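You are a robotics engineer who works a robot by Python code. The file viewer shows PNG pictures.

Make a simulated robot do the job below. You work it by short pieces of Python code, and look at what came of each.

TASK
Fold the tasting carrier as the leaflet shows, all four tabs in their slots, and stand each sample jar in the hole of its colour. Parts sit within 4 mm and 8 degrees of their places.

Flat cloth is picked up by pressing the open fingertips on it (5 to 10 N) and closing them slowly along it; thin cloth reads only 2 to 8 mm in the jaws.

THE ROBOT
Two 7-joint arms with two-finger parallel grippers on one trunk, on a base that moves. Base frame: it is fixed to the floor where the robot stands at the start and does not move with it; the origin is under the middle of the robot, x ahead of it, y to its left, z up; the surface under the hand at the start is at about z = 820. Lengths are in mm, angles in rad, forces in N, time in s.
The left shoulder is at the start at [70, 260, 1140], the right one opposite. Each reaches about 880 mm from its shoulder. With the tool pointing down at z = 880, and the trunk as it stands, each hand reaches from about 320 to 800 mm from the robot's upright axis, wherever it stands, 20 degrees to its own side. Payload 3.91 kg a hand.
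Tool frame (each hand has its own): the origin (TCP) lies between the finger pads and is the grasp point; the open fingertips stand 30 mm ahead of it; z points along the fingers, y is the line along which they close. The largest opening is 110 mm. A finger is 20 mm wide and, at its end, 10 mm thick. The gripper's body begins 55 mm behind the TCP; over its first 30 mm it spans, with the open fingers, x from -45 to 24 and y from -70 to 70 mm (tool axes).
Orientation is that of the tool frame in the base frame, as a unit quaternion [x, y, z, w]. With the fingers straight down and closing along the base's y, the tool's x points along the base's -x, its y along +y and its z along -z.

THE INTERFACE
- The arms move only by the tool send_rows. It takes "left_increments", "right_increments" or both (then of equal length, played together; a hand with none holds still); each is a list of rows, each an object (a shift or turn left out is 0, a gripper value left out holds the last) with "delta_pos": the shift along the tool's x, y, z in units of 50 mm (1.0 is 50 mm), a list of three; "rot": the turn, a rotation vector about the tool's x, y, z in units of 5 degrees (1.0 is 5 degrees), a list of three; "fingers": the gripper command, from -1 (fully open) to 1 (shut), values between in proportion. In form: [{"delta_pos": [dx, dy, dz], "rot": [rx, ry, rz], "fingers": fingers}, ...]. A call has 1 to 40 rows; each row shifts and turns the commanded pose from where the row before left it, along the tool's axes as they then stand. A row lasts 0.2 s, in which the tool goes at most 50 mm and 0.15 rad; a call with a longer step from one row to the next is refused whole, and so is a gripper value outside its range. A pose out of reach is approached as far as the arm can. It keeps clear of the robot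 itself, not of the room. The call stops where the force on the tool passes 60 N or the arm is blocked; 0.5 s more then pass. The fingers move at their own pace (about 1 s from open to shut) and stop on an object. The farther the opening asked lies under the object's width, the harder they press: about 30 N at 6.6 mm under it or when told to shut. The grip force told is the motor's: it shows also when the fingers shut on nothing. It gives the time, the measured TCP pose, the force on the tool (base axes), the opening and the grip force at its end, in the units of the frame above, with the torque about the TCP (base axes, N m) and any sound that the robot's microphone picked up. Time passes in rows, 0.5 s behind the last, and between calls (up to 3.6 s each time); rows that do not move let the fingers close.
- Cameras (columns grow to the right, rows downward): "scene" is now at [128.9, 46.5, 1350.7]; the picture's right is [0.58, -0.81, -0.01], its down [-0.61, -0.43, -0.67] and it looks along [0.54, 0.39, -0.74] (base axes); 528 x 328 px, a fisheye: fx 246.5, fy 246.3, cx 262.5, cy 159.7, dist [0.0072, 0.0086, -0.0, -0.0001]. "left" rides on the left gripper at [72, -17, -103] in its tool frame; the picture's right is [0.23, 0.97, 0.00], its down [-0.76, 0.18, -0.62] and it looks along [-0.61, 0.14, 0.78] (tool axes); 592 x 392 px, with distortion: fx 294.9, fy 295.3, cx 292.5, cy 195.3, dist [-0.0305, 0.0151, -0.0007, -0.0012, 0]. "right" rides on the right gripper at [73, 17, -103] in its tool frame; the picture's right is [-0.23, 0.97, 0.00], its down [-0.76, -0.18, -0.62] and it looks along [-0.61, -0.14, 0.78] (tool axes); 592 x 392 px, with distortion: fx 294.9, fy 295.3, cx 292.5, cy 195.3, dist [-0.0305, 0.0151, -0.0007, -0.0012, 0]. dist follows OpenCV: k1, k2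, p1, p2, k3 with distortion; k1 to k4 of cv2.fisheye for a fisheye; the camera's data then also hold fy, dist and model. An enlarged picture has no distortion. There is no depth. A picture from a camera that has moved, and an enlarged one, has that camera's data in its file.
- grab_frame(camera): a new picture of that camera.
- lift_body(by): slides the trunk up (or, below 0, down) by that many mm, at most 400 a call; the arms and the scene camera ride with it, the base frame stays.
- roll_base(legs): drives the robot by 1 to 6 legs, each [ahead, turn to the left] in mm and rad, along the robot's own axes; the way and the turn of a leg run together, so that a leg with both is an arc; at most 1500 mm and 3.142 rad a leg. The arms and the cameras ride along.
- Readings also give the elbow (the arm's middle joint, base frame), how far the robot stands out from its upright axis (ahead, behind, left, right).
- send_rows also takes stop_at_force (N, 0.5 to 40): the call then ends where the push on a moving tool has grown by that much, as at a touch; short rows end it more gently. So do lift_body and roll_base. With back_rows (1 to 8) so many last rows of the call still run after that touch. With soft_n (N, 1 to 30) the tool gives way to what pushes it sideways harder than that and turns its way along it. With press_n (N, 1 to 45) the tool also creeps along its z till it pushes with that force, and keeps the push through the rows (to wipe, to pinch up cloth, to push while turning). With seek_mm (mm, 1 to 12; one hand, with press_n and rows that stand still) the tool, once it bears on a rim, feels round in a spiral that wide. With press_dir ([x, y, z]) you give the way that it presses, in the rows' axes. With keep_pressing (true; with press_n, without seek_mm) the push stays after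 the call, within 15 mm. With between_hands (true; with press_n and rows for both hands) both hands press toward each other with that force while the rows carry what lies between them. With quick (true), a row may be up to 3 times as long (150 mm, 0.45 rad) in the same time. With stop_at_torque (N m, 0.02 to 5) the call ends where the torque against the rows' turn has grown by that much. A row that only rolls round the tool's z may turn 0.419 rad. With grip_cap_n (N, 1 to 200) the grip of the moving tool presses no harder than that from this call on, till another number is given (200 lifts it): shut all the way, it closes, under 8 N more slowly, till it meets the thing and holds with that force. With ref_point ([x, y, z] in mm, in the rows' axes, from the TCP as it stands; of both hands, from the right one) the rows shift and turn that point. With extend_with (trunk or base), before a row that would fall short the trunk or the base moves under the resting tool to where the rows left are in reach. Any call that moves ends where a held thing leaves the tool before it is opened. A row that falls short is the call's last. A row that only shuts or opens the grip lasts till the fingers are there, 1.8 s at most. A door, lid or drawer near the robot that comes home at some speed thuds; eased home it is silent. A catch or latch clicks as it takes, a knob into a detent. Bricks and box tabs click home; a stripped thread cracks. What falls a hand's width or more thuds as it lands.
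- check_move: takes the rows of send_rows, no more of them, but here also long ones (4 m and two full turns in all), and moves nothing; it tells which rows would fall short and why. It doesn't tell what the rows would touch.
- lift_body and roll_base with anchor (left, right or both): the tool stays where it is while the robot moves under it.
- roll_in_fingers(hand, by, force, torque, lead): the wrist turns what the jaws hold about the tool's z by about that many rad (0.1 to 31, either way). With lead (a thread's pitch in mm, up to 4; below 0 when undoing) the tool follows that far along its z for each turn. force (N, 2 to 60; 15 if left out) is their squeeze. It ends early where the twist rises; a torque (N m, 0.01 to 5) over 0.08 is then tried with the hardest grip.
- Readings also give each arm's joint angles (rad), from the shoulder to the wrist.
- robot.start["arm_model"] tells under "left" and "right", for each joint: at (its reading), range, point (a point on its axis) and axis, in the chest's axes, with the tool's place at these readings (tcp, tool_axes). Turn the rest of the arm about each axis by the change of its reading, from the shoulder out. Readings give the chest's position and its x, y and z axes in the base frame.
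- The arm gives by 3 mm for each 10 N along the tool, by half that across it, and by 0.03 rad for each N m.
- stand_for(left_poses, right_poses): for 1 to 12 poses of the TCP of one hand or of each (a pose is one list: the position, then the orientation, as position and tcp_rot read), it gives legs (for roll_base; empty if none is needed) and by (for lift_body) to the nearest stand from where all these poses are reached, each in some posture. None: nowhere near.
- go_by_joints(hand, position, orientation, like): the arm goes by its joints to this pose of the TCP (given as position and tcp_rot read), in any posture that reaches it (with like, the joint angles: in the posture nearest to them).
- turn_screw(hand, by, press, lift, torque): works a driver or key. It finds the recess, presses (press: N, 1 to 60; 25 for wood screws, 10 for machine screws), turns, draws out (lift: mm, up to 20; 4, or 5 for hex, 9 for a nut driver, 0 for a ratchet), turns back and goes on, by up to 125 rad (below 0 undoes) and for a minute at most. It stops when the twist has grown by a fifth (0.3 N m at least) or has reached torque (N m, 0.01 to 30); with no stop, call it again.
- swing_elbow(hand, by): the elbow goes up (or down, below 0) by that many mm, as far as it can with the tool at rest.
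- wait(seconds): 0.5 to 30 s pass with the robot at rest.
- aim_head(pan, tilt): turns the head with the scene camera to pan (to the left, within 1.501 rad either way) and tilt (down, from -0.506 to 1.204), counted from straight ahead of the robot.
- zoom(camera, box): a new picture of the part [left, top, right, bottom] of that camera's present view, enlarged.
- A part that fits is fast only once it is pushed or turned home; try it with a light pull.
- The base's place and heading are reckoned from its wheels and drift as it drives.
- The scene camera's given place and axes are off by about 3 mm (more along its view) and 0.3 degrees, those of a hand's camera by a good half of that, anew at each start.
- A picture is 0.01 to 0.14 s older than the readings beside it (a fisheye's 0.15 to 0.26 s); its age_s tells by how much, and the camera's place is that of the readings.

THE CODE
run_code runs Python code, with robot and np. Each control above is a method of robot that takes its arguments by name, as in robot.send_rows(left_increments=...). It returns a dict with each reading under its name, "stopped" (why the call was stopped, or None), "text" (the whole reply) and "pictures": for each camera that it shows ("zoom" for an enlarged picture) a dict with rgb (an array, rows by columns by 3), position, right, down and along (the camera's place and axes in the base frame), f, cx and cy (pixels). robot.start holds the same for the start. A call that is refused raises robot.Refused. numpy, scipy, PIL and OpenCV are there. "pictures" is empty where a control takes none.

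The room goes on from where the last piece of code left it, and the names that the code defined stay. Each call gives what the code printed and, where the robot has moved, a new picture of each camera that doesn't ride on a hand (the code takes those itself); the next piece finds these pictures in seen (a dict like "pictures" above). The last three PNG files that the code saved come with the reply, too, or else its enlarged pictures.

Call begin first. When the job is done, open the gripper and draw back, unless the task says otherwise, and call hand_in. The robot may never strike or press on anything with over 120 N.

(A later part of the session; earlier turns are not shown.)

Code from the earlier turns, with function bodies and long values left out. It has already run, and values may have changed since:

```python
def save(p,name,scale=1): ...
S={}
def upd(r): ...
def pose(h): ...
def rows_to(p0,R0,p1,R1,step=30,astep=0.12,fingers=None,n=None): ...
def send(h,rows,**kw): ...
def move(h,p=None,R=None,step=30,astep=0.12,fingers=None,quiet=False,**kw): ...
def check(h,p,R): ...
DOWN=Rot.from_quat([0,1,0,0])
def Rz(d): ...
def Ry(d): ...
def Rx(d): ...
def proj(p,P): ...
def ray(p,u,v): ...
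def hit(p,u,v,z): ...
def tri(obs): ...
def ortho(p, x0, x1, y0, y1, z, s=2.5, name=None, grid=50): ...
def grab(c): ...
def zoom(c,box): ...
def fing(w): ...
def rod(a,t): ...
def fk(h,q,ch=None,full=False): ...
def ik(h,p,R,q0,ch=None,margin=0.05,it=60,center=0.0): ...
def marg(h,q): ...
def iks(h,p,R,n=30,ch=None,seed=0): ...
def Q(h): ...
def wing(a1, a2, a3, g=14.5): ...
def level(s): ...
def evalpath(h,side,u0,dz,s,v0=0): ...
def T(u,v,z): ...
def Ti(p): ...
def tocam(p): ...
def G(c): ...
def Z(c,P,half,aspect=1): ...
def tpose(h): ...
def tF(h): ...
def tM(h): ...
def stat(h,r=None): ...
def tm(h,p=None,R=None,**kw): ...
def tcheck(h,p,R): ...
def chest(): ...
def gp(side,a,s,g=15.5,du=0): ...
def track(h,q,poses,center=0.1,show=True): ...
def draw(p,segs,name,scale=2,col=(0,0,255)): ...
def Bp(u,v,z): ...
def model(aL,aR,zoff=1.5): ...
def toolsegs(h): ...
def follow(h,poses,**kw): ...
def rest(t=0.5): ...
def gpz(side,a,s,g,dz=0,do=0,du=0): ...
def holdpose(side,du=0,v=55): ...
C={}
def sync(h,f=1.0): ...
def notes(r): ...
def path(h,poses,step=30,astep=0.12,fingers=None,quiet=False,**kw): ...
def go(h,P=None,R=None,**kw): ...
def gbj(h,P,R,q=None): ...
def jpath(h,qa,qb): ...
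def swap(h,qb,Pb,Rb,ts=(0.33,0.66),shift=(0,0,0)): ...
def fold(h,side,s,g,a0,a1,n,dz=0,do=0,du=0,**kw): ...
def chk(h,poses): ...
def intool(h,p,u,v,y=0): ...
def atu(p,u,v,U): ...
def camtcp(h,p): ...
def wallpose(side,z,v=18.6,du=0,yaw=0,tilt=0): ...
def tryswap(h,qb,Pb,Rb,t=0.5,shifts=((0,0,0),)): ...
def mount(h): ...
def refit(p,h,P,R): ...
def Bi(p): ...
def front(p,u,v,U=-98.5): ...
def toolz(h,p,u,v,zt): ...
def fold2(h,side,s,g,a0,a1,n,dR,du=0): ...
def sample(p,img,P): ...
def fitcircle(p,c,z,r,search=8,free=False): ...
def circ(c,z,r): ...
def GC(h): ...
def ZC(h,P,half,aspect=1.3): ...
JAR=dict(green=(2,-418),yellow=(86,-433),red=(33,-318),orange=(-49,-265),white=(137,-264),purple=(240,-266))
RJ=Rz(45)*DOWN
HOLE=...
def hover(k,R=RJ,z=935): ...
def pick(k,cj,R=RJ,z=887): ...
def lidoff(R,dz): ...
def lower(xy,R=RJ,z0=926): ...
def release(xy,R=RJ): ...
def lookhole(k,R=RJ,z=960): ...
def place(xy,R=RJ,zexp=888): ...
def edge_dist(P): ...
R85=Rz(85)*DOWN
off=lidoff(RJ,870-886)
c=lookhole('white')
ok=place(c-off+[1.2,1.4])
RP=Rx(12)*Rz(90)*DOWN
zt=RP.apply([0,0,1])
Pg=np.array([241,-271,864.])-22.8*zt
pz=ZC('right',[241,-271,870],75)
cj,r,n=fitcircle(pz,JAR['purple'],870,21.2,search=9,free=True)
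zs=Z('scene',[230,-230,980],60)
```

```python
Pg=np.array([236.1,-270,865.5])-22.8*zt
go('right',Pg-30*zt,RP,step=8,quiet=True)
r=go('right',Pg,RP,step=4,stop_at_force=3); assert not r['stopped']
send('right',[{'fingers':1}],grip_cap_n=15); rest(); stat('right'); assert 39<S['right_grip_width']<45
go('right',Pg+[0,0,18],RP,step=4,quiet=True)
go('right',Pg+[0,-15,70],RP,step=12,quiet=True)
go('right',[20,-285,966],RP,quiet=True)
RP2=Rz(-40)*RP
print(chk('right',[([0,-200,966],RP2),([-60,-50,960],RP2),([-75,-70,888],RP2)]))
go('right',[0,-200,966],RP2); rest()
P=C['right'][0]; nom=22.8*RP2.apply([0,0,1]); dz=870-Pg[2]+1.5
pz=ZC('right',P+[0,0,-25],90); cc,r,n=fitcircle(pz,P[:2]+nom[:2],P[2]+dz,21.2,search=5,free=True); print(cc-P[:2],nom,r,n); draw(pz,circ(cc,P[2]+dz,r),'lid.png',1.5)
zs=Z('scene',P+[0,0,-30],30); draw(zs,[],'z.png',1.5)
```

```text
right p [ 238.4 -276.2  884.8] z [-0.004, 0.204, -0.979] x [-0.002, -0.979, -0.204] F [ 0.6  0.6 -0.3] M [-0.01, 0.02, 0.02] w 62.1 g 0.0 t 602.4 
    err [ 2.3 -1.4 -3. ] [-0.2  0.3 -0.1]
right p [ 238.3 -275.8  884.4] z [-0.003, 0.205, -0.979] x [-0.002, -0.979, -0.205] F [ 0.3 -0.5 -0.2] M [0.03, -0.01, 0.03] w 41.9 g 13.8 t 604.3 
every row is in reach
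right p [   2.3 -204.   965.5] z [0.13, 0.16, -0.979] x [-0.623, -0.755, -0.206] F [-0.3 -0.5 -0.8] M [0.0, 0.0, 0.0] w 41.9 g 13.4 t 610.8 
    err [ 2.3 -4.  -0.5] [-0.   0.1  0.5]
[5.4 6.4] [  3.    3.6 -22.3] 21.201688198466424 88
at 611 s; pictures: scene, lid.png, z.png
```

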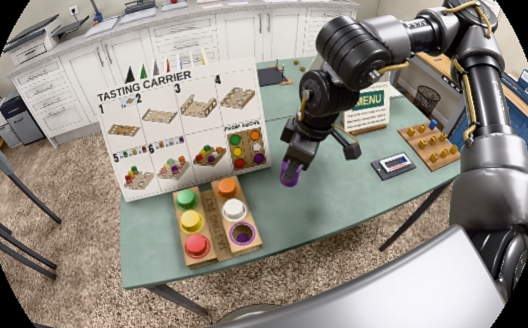

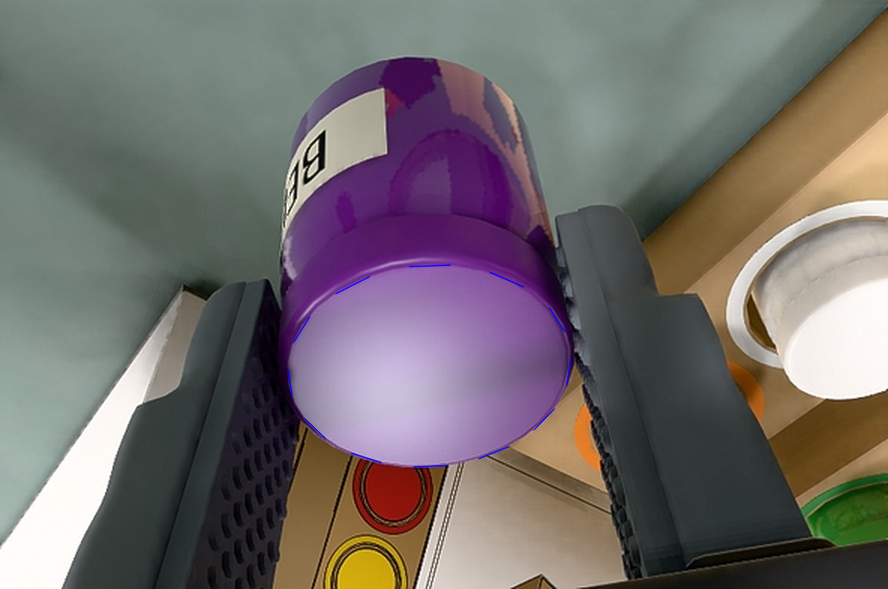

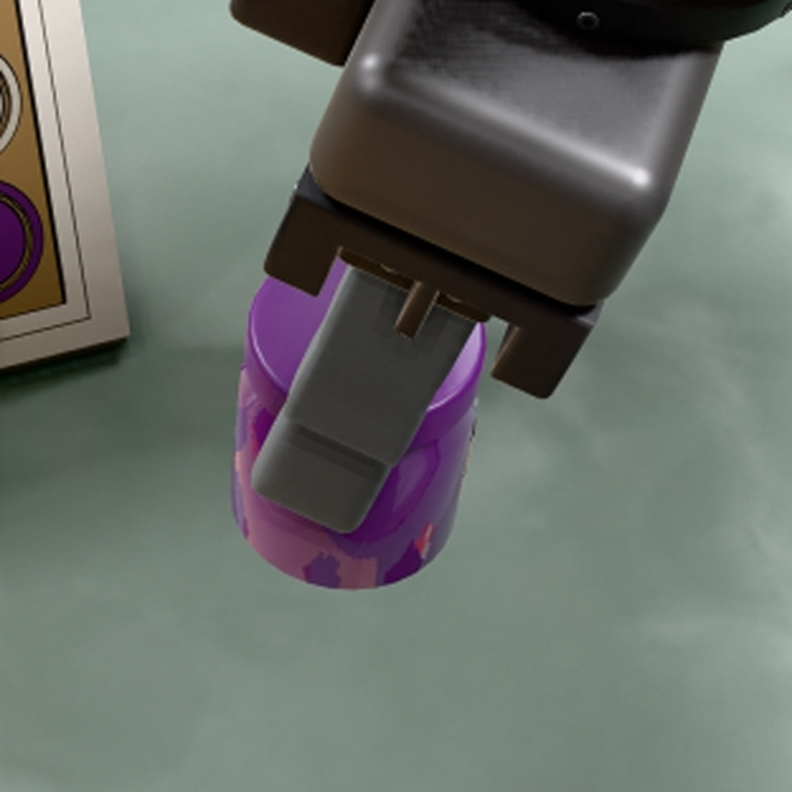

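```python
HOLE['purple']=(-74,-65)
h=np.array(HOLE['purple']); x=RP2.as_matrix()[:2,0]; x/=np.linalg.norm(x); P=h-20*x
go('right',[P[0],P[1],966],RP2,quiet=True); go('right',[P[0],P[1],958],RP2); rest()
pz=ZC('right',[h[0],h[1],853],75); cam=pz['position'][:2]
c1,r1,n1=fitcircle(pz,h,853.3,29.3,search=6,free=True); c=cam+(c1-cam)*28.95/r1; print(c1,r1,n1,c); draw(pz,circ(c1,853.3,r1),'hole0.png',1.5)
```

```text
right p [-58.3 -52.6 957.8] z [0.13, 0.161, -0.978] x [-0.626, -0.751, -0.207] F [-0.1 -0.6 -0.6] M [-0.05, 0.03, -0.01] w 41.9 g 13.6 t 613.8 
    err [ 2.8 -2.9 -0.2] [0.1 0.2 0.2]
[-74.4 -63.1] 29.305550572464185 80 [-75.1 -63.7]
at 614 s; pictures: scene, hole0.png
```

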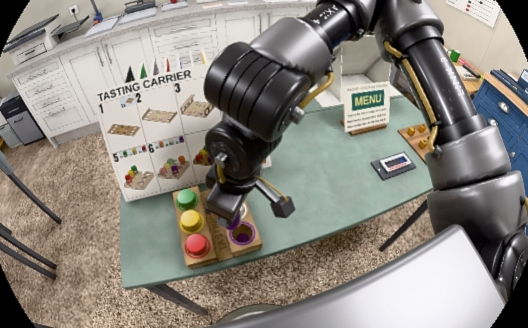

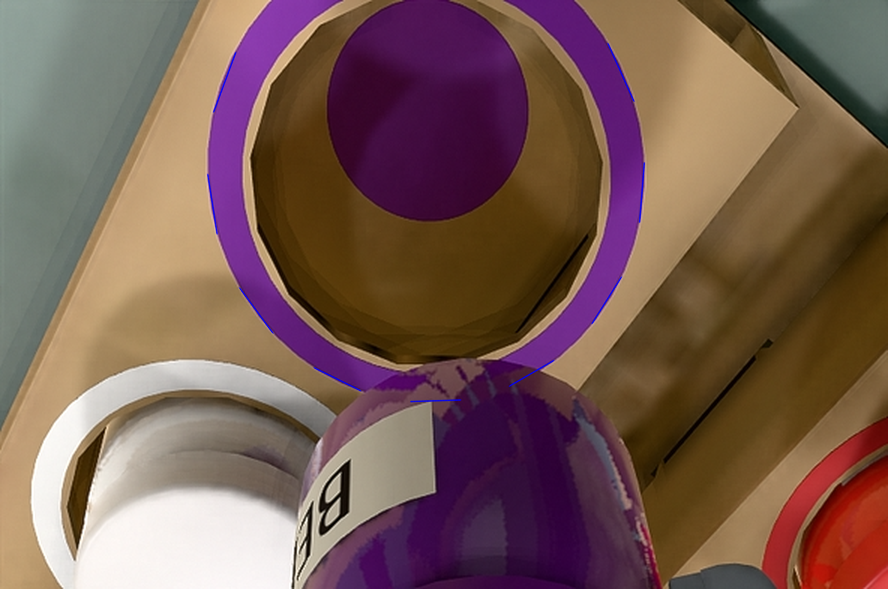

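```python
xy=c-[3.0,3.4]
r=lower(xy,RP2)
```

```text
right p [-76.  -68.7 915.8] z [0.132, 0.16, -0.978] x [-0.626, -0.752, -0.208] F [ 0.7  0.1 -0.4] M [0.01, -0.04, 0.04] w 41.9 g 13.7 t 619.1 STOP stopped in row 8 (right hand): the force on the tool changed by as much as was asked; the 
    err [0. 0. 0.] [0. 0. 0.]
right p [-76.1 -68.6 915.9] z [0.132, 0.16, -0.978] x [-0.626, -0.752, -0.208] F [ 0.8  0.8 -0.3] M [-0.0, -0.02, 0.01] w 41.9 g 13.6 t 619.6
at 620 s; pictures: scene, hole.png, z.png
```

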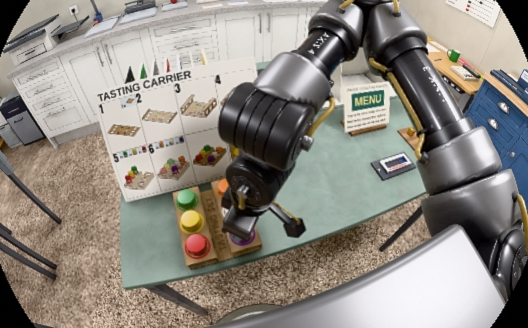

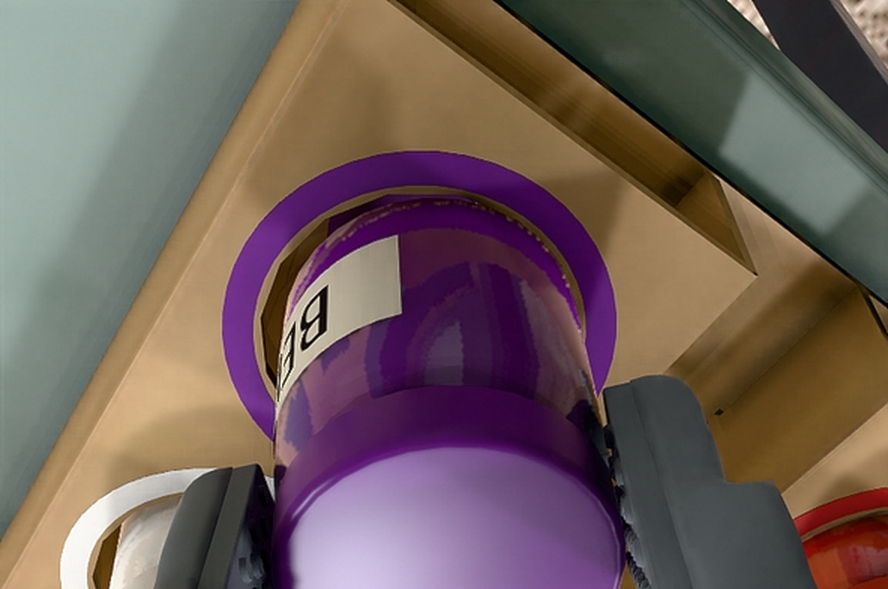

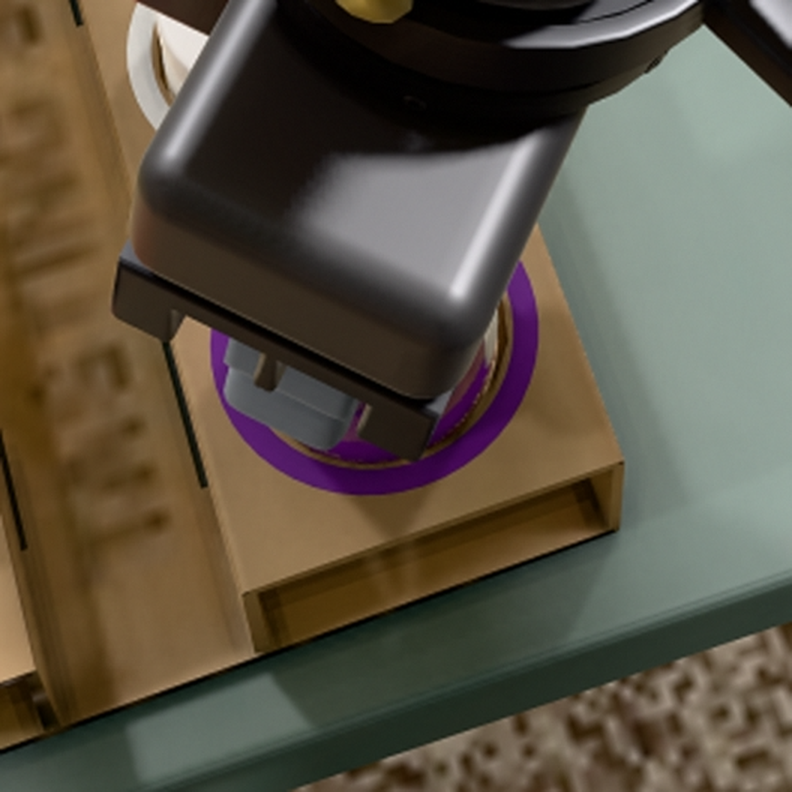

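```python
C['right']=(np.array([xy[0],xy[1],917.0]),RP2)
go('right',[xy[0],xy[1],922],RP2,step=3,quiet=True)
xy=xy+[1.9,-0.7]
go('right',[xy[0],xy[1],922],RP2,quiet=True)
r=go('right',[xy[0],xy[1],883],RP2,step=1.5,stop_at_force=2.0); rest(); stat('right')
pz=Z('right',[xy[0]+3,xy[1]+3,853],75,1.3); draw(pz,[],'hole.png',1.5)
```

```text
right p [-73.  -68.9 887.7] z [0.13, 0.161, -0.978] x [-0.629, -0.75, -0.207] F [ 0.  -0.5 -0.1] M [0.0, 0.01, 0.03] w 41.9 g 13.5 t 626.1 STOP stopped in row 24 (right hand): the force on the tool changed by as much as was asked; the
    err [0. 0. 0.] [0. 0. 0.]
right p [-73.  -68.9 887.7] z [0.131, 0.159, -0.979] x [-0.629, -0.75, -0.206] F [ 0.9 -0.2  0.5] M [-0.04, 0.03, -0.01] w 41.9 g 14.1 t 626.6
at 627 s; pictures: scene, hole.png
```

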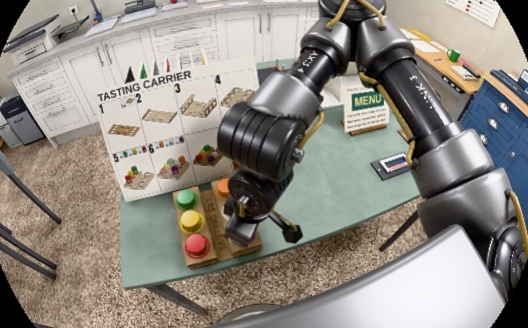

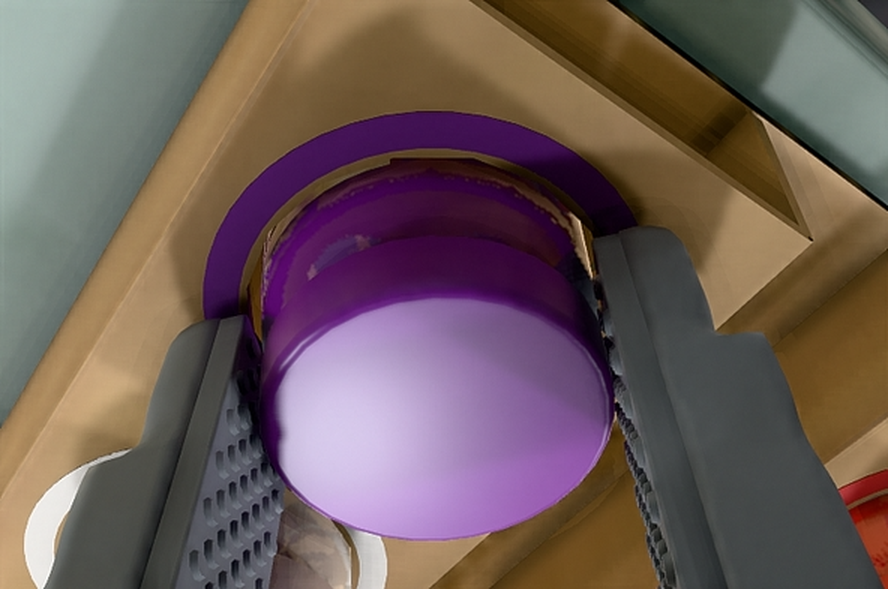

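```python
release(xy,RP2)
RI=Rz(90)*DOWN
go('right',[-10,-20,1010],RI,fingers=-1); rest()
res={}
views=[]
for P in ([-25,15,1010],[-25,75,1010]):
    go('right',P,RI,quiet=True); rest(); views.append(refit(G('right'),'right',*C['right']))
ortho(views[0],-130,110,-120,110,853.3,4,'o.png',0)
for k in HOLE:
    v=views[0] if HOLE[k][1]<0 else views[1]
    h=np.array(HOLE[k])+([0,0] if k=='purple' else [-3,1])
    c1,r1,n1=fitcircle(v,h,853.3,29.2,search=4,free=True); c2,r2,n2=fitcircle(v,c1,873,21.3,search=3,free=True)
    print(k,'ring',c1,round(r1,1),n1,'lid',c2,round(r2,1),n2,'diff',c2-c1)
draw(views[1],[],'r.png')
go('right',[-100,-330,1100],RI)
upd(robot.aim_head(pan=0,tilt=0.9))
zs=Z('scene',[-15,-10,850],50,1.0); draw(zs,[],'z.png')
```

```text
right p [-73.4 -70.2 987.9] z [0.131, 0.159, -0.979] x [-0.629, -0.75, -0.206] F [-0.1 -0.4 -0.3] M [-0.03, 0.02, 0.0] w 53.1 g 0.0 t 630.1 
    err [ 2.8 -2.4  2.9] [-0.   0.2  0.1]
right p [  -8.1  -23.2 1010.8] z [-0.008, 0.004, -1.0] x [0.004, -1.0, -0.004] F [-0.9  0.2 -0.5] M [-0.01, 0.01, 0.0] w 110.0 g 0.0 t 632.2 
    err [ 1.9 -3.2  0.8] [0.2 0.5 0.3]
green ring [50.6 40.2] 29.2 93 lid [50.  39.8] 20.8 75 diff [-0.6 -0.4]
yellow ring [-12.   38.2] 29.2 89 lid [-12.   38.2] 21.1 102 diff [-0.1 -0. ]
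red ring [-74.4  36.2] 29.1 72 lid [-73.5  34.7] 22.7 46 diff [ 0.9 -1.5]
orange ring [ 53.6 -61.7] 29.5 59 lid [ 51.9 -61.1] 20.8 39 diff [-1.7  0.6]
white ring [ -9.1 -62.8] 28.8 39 lid [ -5.3 -60.3] 20.8 29 diff [3.7 2.6]
purple ring [-74.  -65.1] 30.7 13 lid [-78.2 -61.4] 21.5 14 diff [-4.2  3.7]
right p [ -95.9 -331.4 1097.3] z [-0.008, 0.004, -1.0] x [0.002, -1.0, -0.004] F [ 0.1  0.1 -0.3] M [-0.03, -0.03, 0.0] w 110.0 g 0.1 t 639.0 
    err [ 4.1 -1.4 -2.7] [0.2 0.5 0.1]
at 640 s; pictures: scene, o.png, r.png, z.png
```

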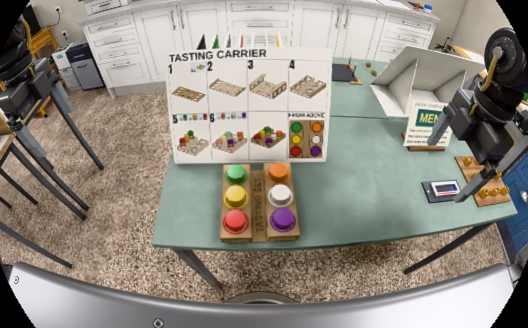

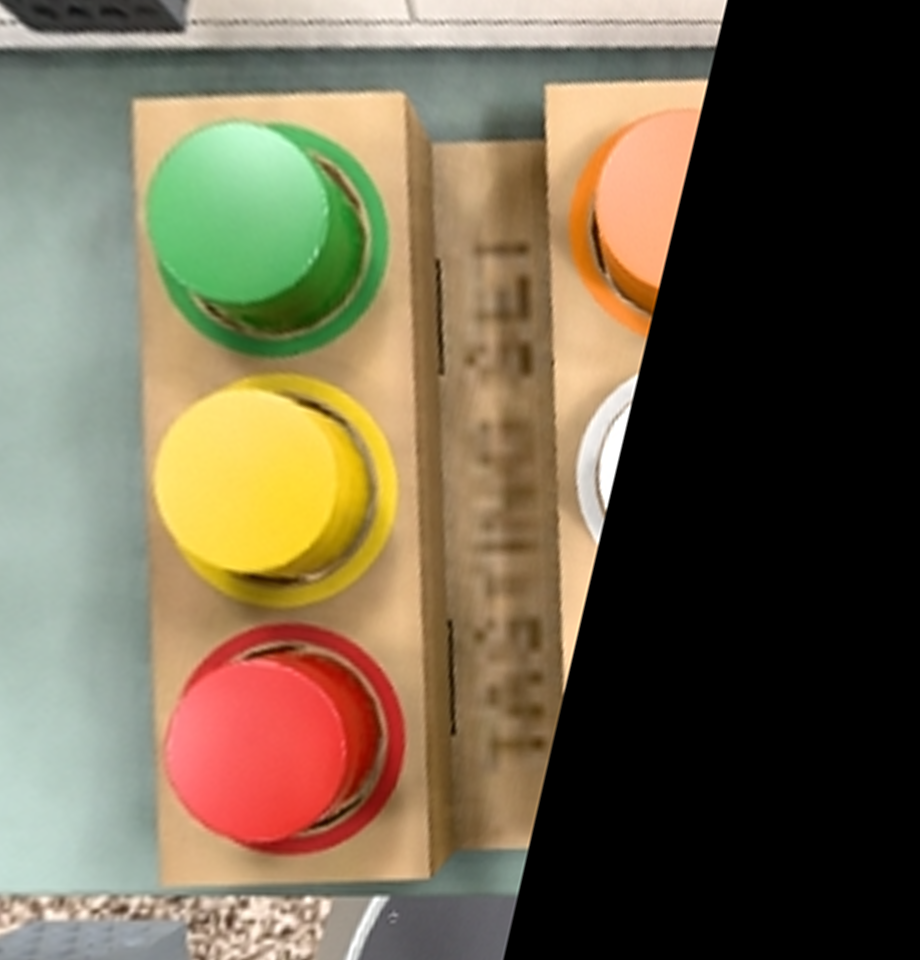

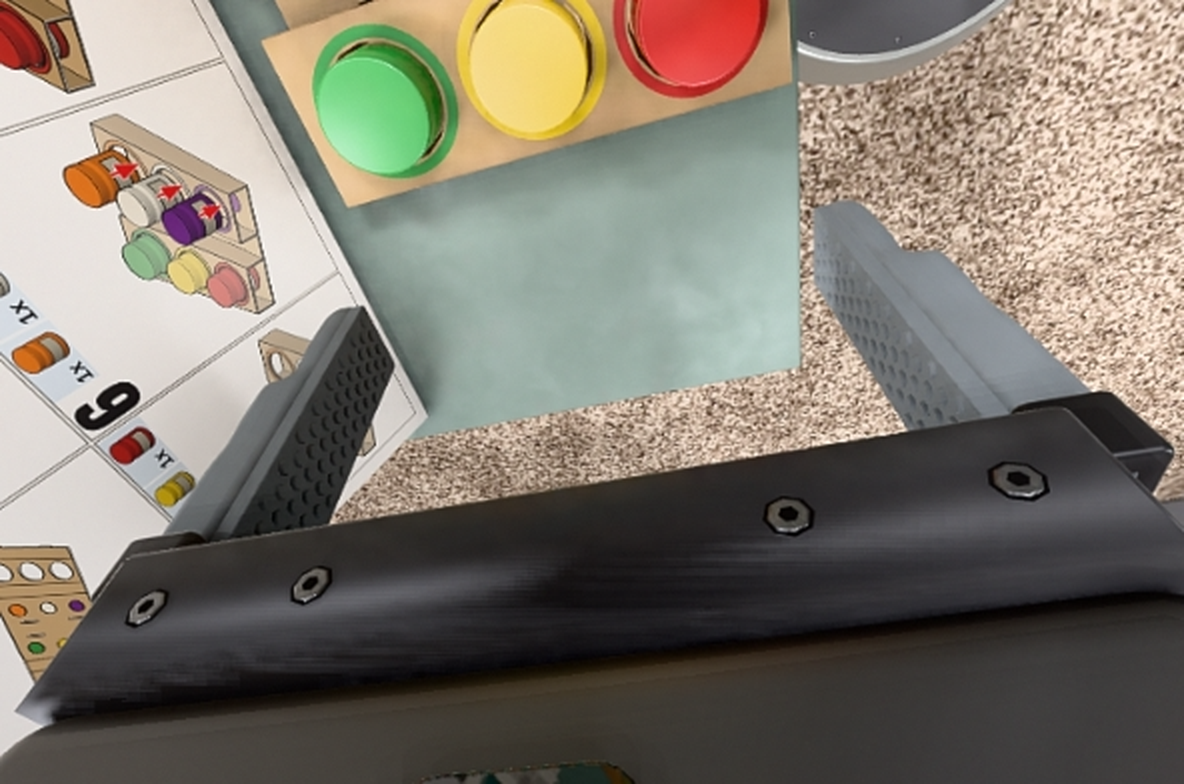

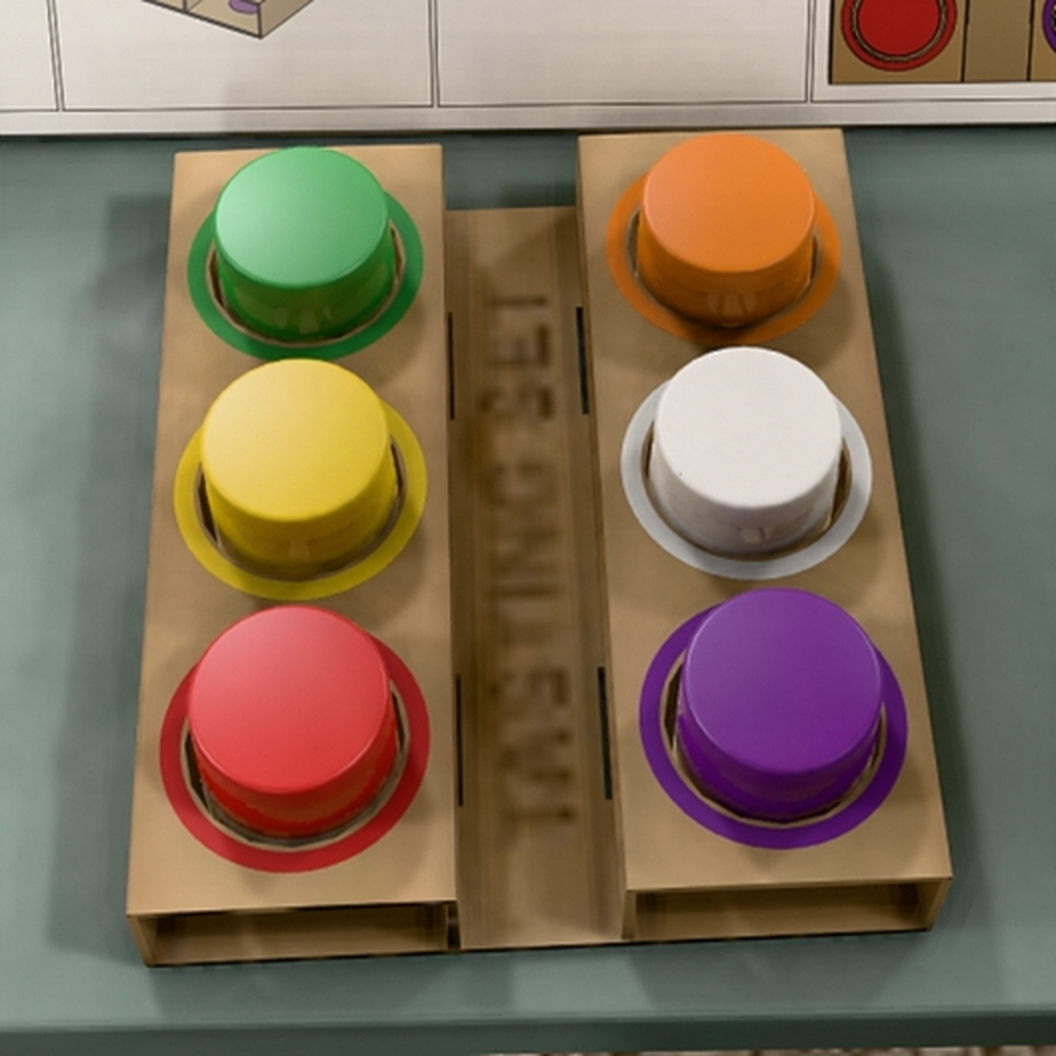

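```python
sync('right')
go('right',[-25,-75,1010],RI); rest(); v=refit(G('right'),'right',*C['right'])
segs=[]
for k in ('orange','white','purple'):
    h=np.array(HOLE[k])+([0,0] if k=='purple' else [-2,1])
    c1,r1,n1=fitcircle(v,h,853.3,29.2,search=5,free=True); c2,r2,n2=fitcircle(v,c1,873,21.3,search=2.5,free=True)
    print(k,'ring',c1,round(r1,1),n1,'lid',c2,round(r2,1),n2,'diff',c2-c1); segs+=circ(c1,853.3,r1)+circ(c2,873,r2)
draw(v,segs,'r.png')
go('right',[-120,-330,1120],RI)
zs=Z('scene',[165,20,905],36,1.0); draw(zs,[],'z.png')
zs=Z('scene',[-100,-10,835],30,1.0); draw(zs,[],'z2.png')
```

```text
right p [ -25.1  -76.8 1011.6] z [0.005, -0.003, -1.0] x [-0.001, -1.0, 0.003] F [-0.1  0.   0.1] M [-0.02, 0.0, -0.02] w 110.0 g 0.0 t 642.7 
    err [-0.1 -1.8  1.6] [-0.2 -0.3 -0.1]
orange ring [ 52.1 -62. ] 28.9 80 lid [ 50.7 -61.7] 20.5 92 diff [-1.4  0.4]
white ring [ -9.8 -63.8] 29.1 98 lid [-11.  -62.7] 21.1 92 diff [-1.2  1.2]
purple ring [-71.9 -65.6] 29.1 101 lid [-72.3 -65.8] 20.9 73 diff [-0.4 -0.2]
right p [-121.8 -331.7 1121.9] z [0.007, 0.001, -1.0] x [0.002, -1.0, -0.001] F [ 0.1 -0.9 -0.7] M [-0.03, -0.0, 0.01] w 110.0 g 0.1 t 645.7 
    err [-1.8 -1.7  1.9] [ 0.  -0.4  0.1]
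at 646 s; pictures: scene, r.png, z.png, z2.png
```

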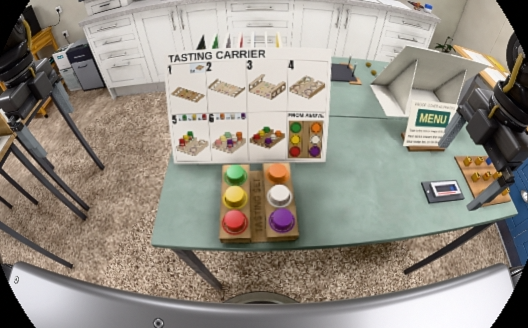

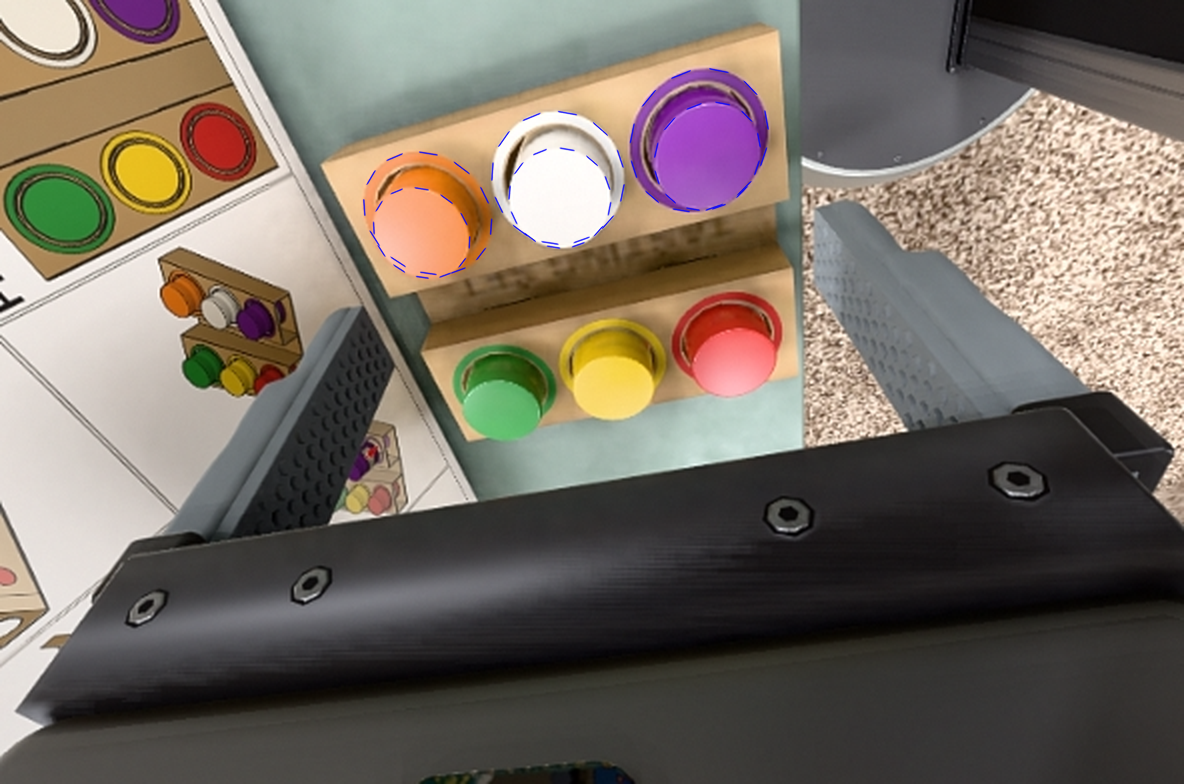

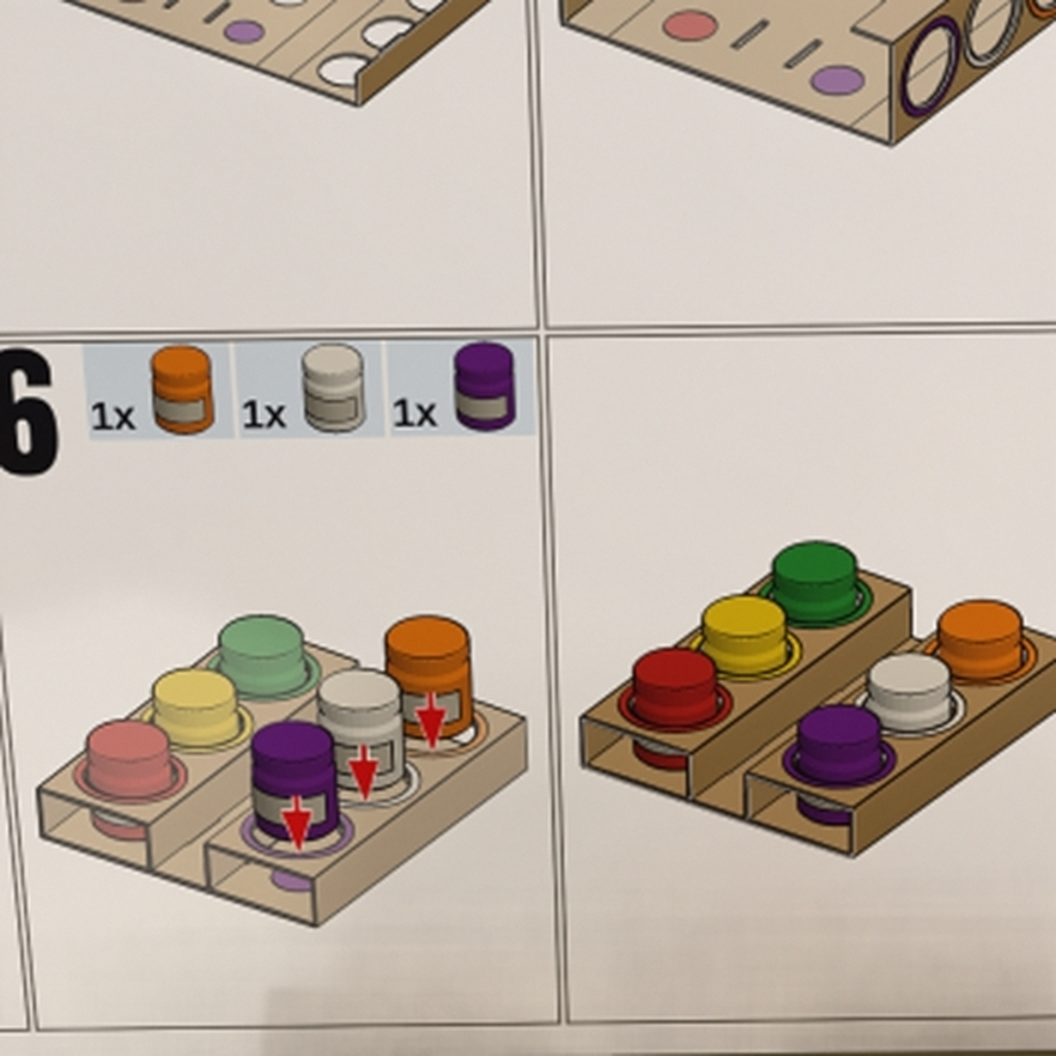

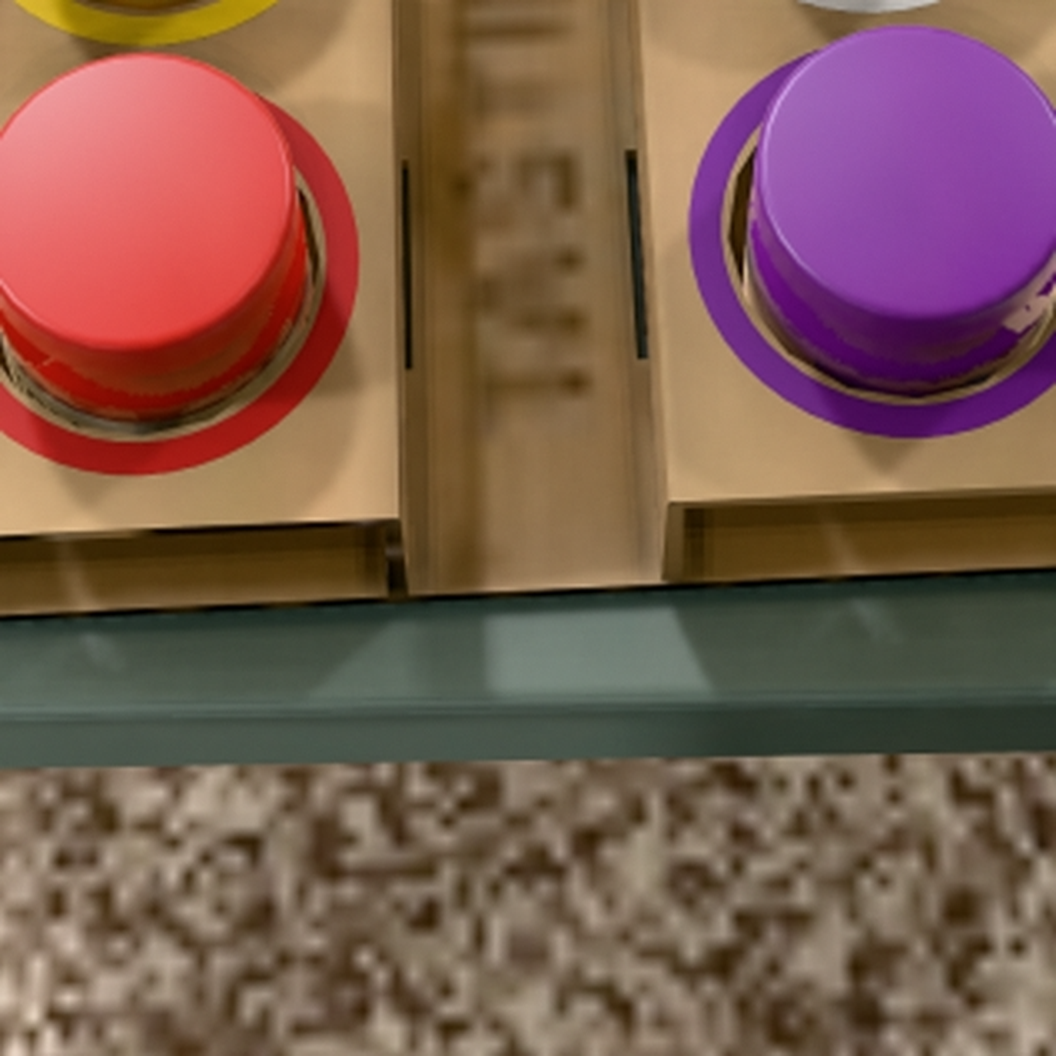

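Request:
hand_in()

```text
Handed in.
```

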